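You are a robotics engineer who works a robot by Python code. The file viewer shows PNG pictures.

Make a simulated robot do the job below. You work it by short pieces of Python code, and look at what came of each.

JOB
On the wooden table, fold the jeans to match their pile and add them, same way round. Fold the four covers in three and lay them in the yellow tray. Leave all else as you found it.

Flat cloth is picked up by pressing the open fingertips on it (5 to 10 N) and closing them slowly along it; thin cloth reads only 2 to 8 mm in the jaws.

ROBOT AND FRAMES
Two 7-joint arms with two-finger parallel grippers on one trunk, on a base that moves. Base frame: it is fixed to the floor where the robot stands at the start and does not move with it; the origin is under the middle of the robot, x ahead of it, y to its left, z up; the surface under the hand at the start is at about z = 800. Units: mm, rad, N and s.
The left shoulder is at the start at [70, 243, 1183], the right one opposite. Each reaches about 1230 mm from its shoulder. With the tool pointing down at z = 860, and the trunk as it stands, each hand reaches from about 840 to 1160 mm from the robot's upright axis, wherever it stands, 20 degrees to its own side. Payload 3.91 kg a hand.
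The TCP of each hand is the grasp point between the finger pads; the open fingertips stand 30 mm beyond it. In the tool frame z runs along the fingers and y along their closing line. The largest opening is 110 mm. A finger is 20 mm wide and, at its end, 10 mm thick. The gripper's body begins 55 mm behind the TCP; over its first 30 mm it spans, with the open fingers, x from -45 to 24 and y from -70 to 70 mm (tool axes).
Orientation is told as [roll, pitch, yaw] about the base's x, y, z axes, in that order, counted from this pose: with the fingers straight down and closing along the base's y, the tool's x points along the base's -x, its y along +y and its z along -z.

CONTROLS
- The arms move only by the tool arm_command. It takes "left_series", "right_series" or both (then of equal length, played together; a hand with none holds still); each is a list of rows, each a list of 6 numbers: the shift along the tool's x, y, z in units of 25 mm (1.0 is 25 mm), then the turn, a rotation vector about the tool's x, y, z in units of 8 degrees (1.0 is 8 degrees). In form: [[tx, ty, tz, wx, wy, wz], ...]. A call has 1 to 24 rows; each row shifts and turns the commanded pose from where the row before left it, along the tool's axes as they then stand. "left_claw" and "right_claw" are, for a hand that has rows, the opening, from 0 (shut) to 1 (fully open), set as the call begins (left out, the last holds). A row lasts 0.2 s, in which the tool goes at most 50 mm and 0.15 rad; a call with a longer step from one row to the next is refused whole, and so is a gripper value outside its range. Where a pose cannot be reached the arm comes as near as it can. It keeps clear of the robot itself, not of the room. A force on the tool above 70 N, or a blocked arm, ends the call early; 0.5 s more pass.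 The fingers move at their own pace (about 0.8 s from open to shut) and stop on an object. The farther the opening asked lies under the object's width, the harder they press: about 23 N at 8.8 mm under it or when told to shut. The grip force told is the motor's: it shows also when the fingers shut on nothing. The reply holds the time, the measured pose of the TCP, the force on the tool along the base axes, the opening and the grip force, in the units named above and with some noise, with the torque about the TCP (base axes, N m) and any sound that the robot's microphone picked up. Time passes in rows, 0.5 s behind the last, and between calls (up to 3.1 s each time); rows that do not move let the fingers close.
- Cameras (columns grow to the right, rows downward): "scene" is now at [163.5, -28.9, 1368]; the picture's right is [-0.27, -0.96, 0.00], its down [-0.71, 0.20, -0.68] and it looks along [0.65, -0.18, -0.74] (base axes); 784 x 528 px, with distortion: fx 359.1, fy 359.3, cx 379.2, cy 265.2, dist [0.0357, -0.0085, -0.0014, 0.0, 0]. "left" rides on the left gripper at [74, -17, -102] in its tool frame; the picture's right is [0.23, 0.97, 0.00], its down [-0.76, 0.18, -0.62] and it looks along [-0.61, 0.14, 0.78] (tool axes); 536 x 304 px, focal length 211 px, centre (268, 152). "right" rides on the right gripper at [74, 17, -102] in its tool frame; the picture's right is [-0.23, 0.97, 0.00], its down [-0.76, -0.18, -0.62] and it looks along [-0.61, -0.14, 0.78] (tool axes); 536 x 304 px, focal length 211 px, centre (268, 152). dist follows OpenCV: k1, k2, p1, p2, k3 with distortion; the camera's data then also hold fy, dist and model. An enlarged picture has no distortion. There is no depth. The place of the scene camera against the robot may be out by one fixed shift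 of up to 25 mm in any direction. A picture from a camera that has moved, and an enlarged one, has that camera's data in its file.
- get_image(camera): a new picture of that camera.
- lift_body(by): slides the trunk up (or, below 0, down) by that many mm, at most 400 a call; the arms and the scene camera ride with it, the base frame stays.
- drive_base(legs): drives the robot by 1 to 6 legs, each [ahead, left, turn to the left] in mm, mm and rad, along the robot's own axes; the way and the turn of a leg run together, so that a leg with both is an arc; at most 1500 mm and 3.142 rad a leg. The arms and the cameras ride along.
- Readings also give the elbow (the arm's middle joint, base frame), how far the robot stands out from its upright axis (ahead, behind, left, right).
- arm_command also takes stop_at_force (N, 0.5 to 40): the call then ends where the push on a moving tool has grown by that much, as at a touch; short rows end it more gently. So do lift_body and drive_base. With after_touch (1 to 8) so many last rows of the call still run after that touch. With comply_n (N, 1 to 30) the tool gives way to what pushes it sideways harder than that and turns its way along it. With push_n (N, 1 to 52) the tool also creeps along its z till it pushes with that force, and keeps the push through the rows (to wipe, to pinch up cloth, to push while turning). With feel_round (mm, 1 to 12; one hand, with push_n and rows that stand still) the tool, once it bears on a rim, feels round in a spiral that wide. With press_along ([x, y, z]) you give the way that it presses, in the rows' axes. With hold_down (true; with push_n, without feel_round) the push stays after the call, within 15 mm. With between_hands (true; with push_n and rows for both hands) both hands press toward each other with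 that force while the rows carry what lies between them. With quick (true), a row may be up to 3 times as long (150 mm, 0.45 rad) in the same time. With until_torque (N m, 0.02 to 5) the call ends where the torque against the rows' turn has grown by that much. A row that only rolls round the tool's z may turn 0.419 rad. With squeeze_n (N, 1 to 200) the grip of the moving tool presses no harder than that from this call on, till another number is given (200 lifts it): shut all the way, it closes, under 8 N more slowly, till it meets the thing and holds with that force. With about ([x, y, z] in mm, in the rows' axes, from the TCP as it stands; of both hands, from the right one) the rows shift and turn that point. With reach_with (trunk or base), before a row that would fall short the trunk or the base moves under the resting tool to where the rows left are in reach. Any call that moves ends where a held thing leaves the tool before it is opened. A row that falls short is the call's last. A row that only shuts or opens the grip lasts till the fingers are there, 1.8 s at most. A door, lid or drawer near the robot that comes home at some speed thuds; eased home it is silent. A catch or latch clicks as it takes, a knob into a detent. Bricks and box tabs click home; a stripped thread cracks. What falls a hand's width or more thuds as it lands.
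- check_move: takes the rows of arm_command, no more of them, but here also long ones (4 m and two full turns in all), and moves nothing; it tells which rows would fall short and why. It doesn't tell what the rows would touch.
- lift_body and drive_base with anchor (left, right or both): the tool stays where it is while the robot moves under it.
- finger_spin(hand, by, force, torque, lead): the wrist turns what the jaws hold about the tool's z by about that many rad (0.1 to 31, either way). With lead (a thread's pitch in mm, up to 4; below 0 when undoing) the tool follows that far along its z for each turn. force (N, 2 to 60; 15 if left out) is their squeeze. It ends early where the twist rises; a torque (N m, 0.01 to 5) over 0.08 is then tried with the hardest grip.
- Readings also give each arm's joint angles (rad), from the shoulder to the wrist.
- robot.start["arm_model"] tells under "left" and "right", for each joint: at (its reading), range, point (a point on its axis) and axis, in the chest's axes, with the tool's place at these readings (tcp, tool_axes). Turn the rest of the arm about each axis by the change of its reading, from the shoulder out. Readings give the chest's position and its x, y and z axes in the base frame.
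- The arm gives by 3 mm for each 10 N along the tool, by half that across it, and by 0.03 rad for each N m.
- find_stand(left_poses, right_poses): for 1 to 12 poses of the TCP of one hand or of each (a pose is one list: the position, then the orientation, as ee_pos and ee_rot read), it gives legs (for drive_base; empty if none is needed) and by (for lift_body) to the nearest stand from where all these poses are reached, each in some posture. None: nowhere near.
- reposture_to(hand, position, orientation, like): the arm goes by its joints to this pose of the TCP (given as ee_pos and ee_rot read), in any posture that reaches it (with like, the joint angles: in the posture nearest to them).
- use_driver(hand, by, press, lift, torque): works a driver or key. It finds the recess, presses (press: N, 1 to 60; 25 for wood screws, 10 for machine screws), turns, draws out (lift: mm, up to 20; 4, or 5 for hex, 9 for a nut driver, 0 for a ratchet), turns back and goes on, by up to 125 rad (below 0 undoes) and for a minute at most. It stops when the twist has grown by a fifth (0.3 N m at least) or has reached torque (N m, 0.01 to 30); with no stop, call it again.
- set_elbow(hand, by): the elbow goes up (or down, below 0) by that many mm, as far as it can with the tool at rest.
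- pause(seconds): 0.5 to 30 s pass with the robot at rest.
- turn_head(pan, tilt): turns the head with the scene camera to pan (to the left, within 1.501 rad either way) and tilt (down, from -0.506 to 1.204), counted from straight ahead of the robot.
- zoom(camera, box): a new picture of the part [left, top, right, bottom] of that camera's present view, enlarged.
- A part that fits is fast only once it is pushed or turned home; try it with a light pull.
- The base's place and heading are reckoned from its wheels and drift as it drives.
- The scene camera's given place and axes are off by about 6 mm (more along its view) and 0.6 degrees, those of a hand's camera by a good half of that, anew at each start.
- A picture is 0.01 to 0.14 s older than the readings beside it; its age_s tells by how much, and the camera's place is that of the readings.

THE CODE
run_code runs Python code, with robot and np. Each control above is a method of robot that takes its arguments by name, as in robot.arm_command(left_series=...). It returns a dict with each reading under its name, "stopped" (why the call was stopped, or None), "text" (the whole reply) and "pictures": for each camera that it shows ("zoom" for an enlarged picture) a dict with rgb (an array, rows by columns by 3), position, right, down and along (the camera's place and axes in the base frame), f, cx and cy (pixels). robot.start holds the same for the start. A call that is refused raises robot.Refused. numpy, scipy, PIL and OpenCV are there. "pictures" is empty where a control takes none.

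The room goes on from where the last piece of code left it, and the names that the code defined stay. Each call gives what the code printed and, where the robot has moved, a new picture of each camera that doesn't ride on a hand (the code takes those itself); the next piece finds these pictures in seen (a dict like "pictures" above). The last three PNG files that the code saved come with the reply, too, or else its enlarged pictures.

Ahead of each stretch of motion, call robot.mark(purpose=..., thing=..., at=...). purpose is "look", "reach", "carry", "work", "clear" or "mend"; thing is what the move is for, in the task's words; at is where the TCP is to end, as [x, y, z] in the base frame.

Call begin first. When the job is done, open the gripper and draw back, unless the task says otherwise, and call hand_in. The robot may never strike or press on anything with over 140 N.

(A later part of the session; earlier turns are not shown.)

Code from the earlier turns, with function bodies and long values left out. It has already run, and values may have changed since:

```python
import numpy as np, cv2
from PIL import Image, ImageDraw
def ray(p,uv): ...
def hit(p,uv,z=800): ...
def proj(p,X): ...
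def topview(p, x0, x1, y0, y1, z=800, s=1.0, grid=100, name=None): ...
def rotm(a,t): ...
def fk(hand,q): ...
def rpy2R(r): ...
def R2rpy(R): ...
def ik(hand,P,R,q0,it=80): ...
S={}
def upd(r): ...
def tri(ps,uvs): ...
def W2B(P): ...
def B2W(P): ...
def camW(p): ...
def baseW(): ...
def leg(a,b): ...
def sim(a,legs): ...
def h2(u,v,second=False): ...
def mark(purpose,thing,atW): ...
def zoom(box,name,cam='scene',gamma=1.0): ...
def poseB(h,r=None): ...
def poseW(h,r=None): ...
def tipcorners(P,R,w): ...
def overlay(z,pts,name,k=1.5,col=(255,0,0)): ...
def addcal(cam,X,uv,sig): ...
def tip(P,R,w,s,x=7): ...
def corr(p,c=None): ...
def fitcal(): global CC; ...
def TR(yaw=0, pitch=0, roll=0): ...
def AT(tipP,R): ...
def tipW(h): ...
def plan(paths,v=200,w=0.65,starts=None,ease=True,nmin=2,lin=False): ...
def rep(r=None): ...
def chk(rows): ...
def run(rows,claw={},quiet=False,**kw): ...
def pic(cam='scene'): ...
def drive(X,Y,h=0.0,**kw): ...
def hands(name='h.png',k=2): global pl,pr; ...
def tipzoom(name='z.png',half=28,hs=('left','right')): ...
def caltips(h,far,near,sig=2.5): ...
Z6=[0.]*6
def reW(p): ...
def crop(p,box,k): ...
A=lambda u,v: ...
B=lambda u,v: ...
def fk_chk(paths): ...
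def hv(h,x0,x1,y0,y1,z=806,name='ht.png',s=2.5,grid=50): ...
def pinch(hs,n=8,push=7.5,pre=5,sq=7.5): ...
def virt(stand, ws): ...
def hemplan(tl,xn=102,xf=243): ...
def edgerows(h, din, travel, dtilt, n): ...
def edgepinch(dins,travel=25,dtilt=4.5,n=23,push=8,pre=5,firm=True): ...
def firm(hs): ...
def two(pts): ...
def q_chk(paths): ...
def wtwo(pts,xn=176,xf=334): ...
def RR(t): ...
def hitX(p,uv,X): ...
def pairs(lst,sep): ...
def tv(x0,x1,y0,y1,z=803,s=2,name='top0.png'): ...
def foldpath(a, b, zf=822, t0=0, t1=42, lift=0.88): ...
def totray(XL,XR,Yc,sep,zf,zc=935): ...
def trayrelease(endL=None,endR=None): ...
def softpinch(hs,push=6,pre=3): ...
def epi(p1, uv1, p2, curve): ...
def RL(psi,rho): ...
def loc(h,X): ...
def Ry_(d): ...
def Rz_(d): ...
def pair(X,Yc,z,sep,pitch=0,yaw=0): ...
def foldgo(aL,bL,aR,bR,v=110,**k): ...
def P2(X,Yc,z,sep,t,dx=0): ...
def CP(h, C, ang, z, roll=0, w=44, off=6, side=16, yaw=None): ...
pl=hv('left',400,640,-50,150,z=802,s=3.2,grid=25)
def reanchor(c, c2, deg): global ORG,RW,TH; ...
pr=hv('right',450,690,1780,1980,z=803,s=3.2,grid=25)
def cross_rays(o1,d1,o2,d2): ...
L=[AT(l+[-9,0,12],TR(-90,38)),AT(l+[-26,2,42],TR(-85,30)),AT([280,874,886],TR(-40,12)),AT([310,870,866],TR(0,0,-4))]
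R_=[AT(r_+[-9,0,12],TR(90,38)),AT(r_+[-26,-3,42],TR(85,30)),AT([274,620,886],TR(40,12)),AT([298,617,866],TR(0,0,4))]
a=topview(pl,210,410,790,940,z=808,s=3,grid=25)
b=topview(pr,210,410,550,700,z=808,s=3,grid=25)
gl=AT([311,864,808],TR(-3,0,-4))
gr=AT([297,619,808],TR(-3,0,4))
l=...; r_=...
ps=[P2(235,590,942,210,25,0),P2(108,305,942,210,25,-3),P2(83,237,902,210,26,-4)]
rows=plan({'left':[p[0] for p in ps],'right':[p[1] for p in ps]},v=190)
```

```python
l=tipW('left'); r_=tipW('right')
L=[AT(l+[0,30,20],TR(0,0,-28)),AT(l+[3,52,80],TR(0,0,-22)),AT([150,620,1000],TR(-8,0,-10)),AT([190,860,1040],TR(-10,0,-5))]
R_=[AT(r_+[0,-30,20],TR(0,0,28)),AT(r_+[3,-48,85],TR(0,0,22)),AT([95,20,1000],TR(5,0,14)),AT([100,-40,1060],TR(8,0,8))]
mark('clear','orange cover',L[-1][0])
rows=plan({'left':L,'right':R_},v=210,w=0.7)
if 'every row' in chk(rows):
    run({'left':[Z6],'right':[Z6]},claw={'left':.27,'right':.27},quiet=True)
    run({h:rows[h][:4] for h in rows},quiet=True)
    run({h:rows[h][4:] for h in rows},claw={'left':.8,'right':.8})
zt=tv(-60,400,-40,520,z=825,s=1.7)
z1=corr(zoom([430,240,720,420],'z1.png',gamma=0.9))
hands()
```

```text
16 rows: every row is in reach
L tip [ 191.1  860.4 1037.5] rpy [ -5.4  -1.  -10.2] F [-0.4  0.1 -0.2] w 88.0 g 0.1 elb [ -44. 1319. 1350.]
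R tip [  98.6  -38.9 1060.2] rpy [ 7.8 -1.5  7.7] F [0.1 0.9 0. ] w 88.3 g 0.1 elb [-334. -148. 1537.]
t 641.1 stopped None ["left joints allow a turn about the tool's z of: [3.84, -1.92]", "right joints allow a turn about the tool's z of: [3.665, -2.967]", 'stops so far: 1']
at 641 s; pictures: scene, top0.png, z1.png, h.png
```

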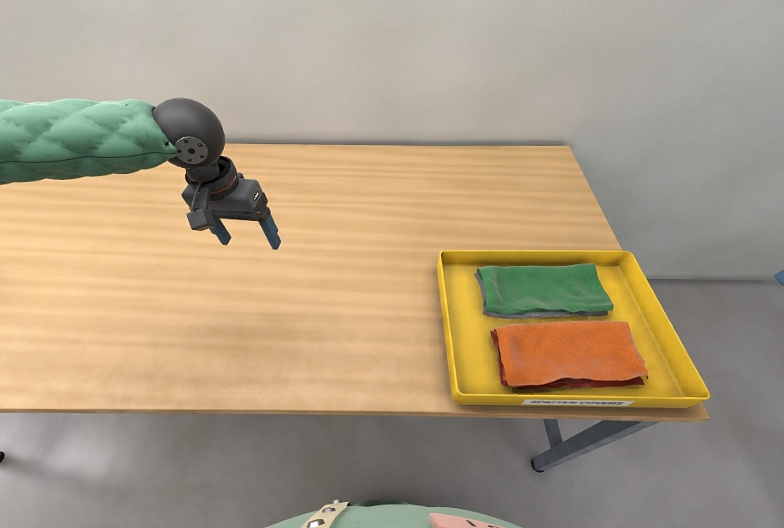

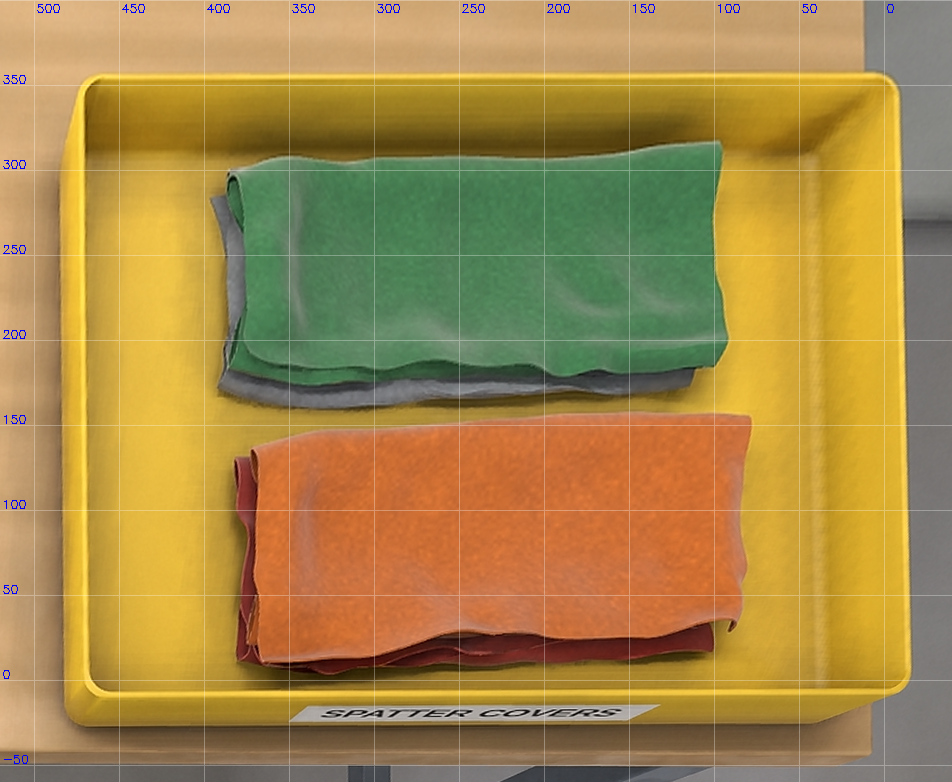

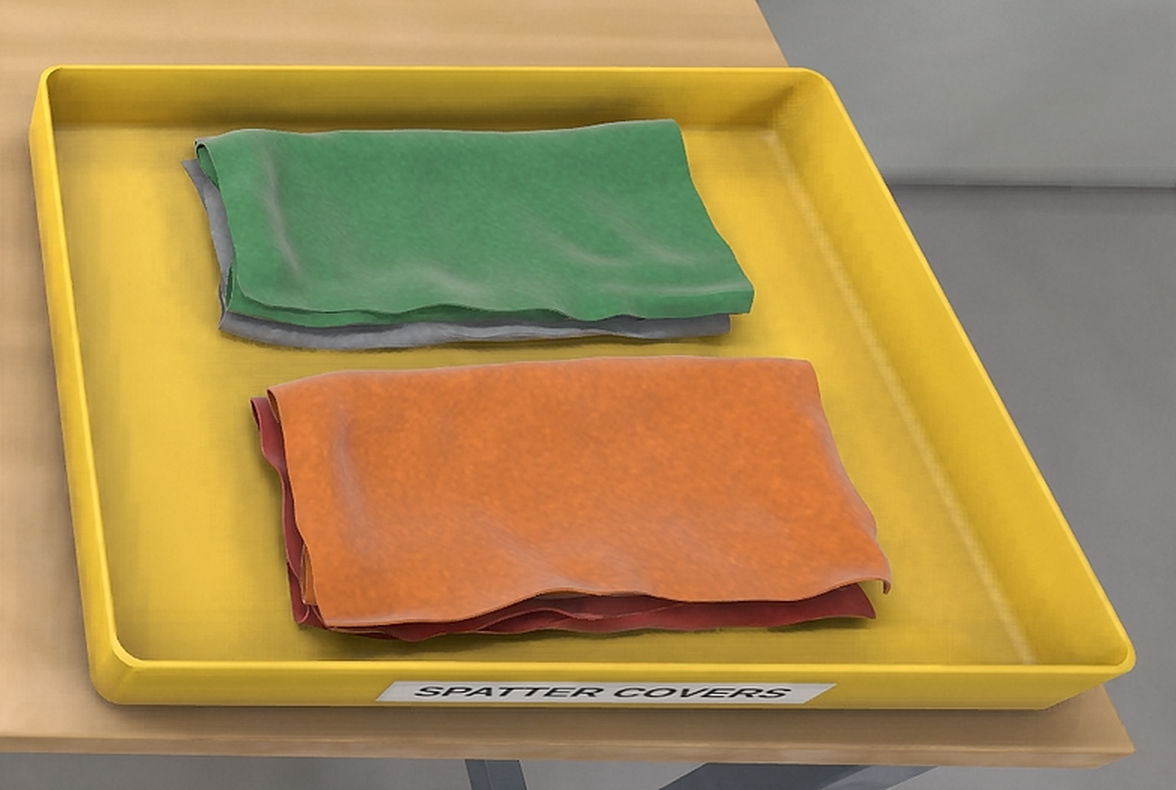

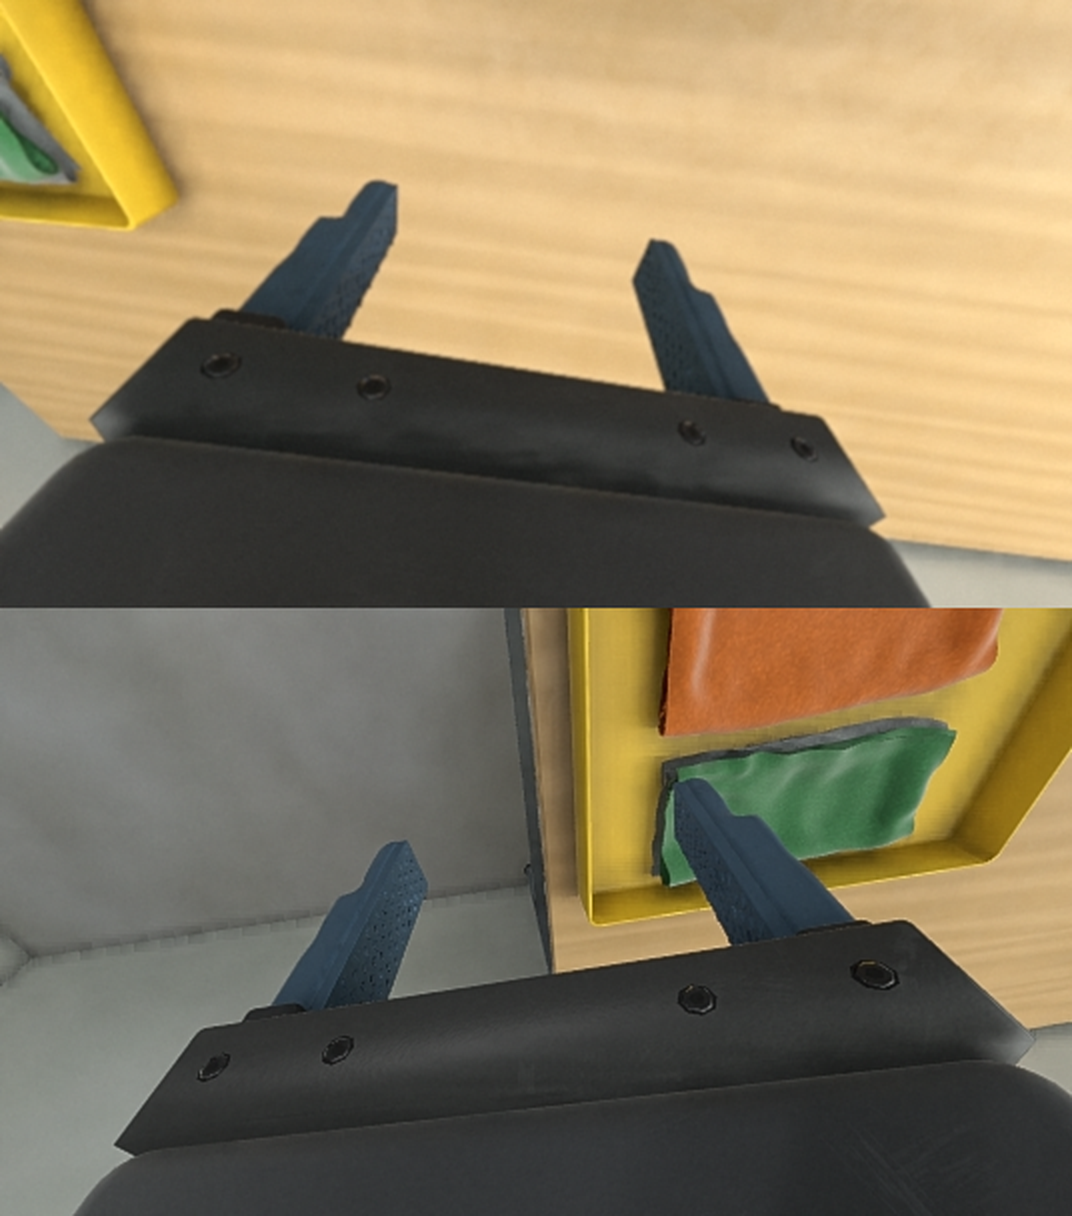

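```python
from PIL import Image
r = robot.get_image(camera="scene")
Image.fromarray(r["pictures"]["scene"]["rgb"]).resize((1568,1056)).save("final_scene.png")
r2 = robot.get_image(camera="left")
Image.fromarray(r2["pictures"]["left"]["rgb"]).resize((1072,608)).save("final_left.png")
r3 = robot.get_image(camera="right")
Image.fromarray(r3["pictures"]["right"]["rgb"]).resize((1072,608)).save("final_right.png")
print(r["text"][:1500])
```

```text
taken
at 641 s; pictures: final_scene.png, final_left.png, final_right.png
```

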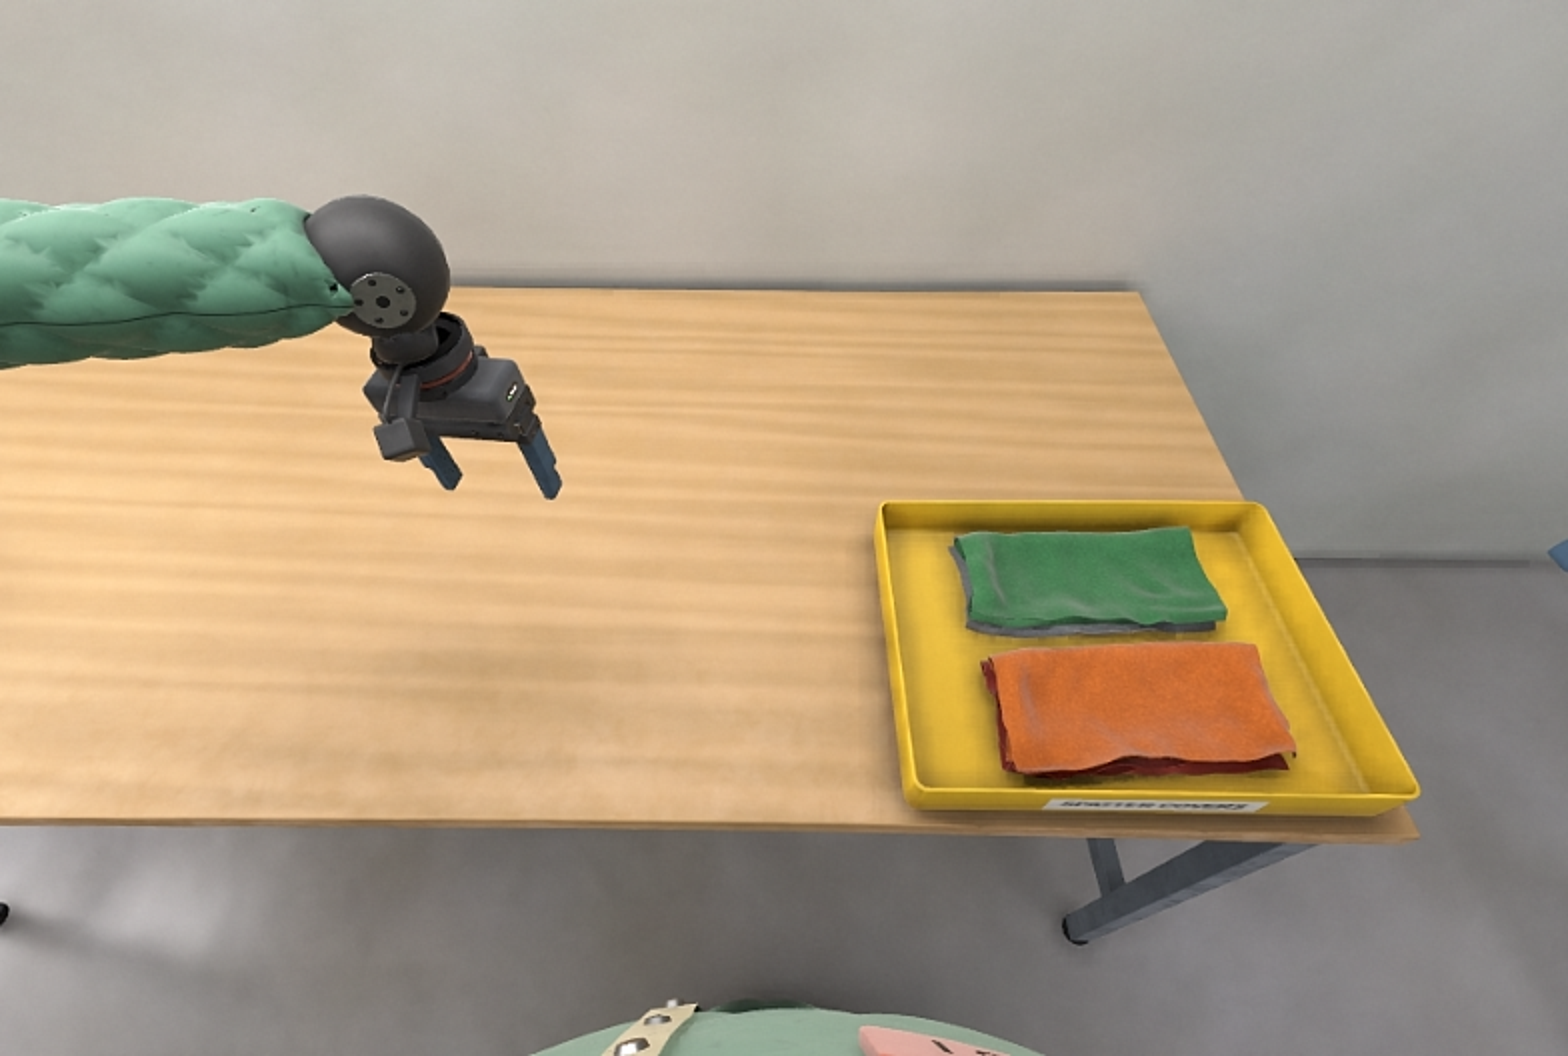

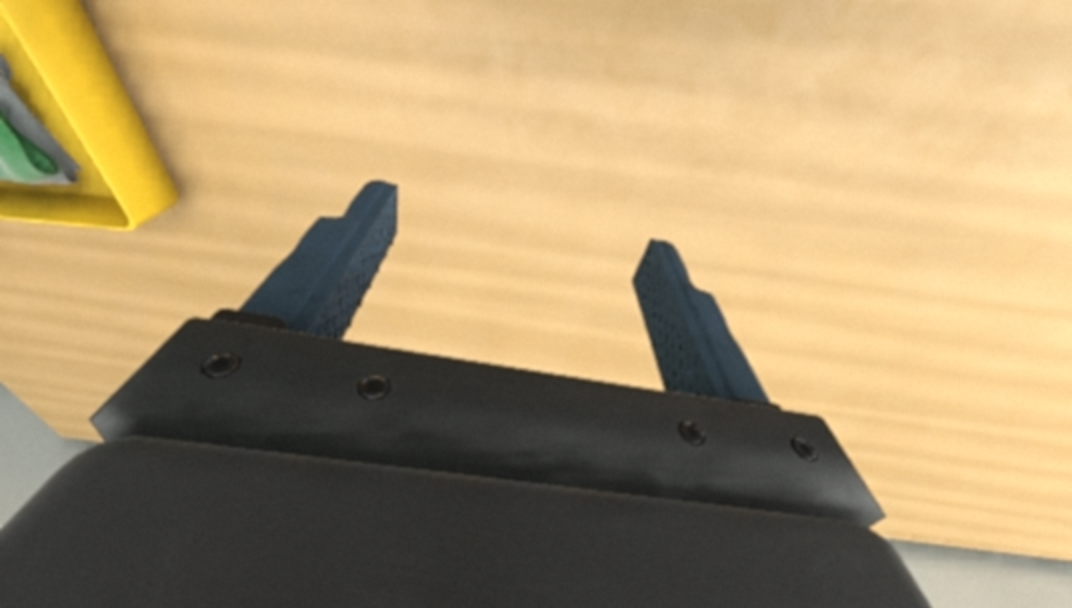

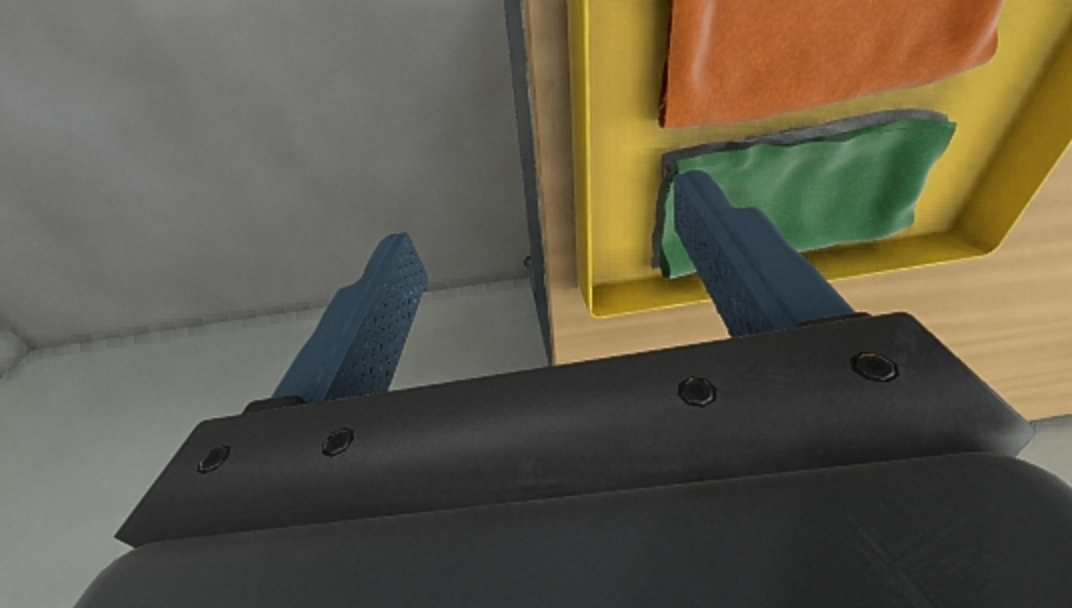

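Request:
hand_in()

```text
Handed in.
```

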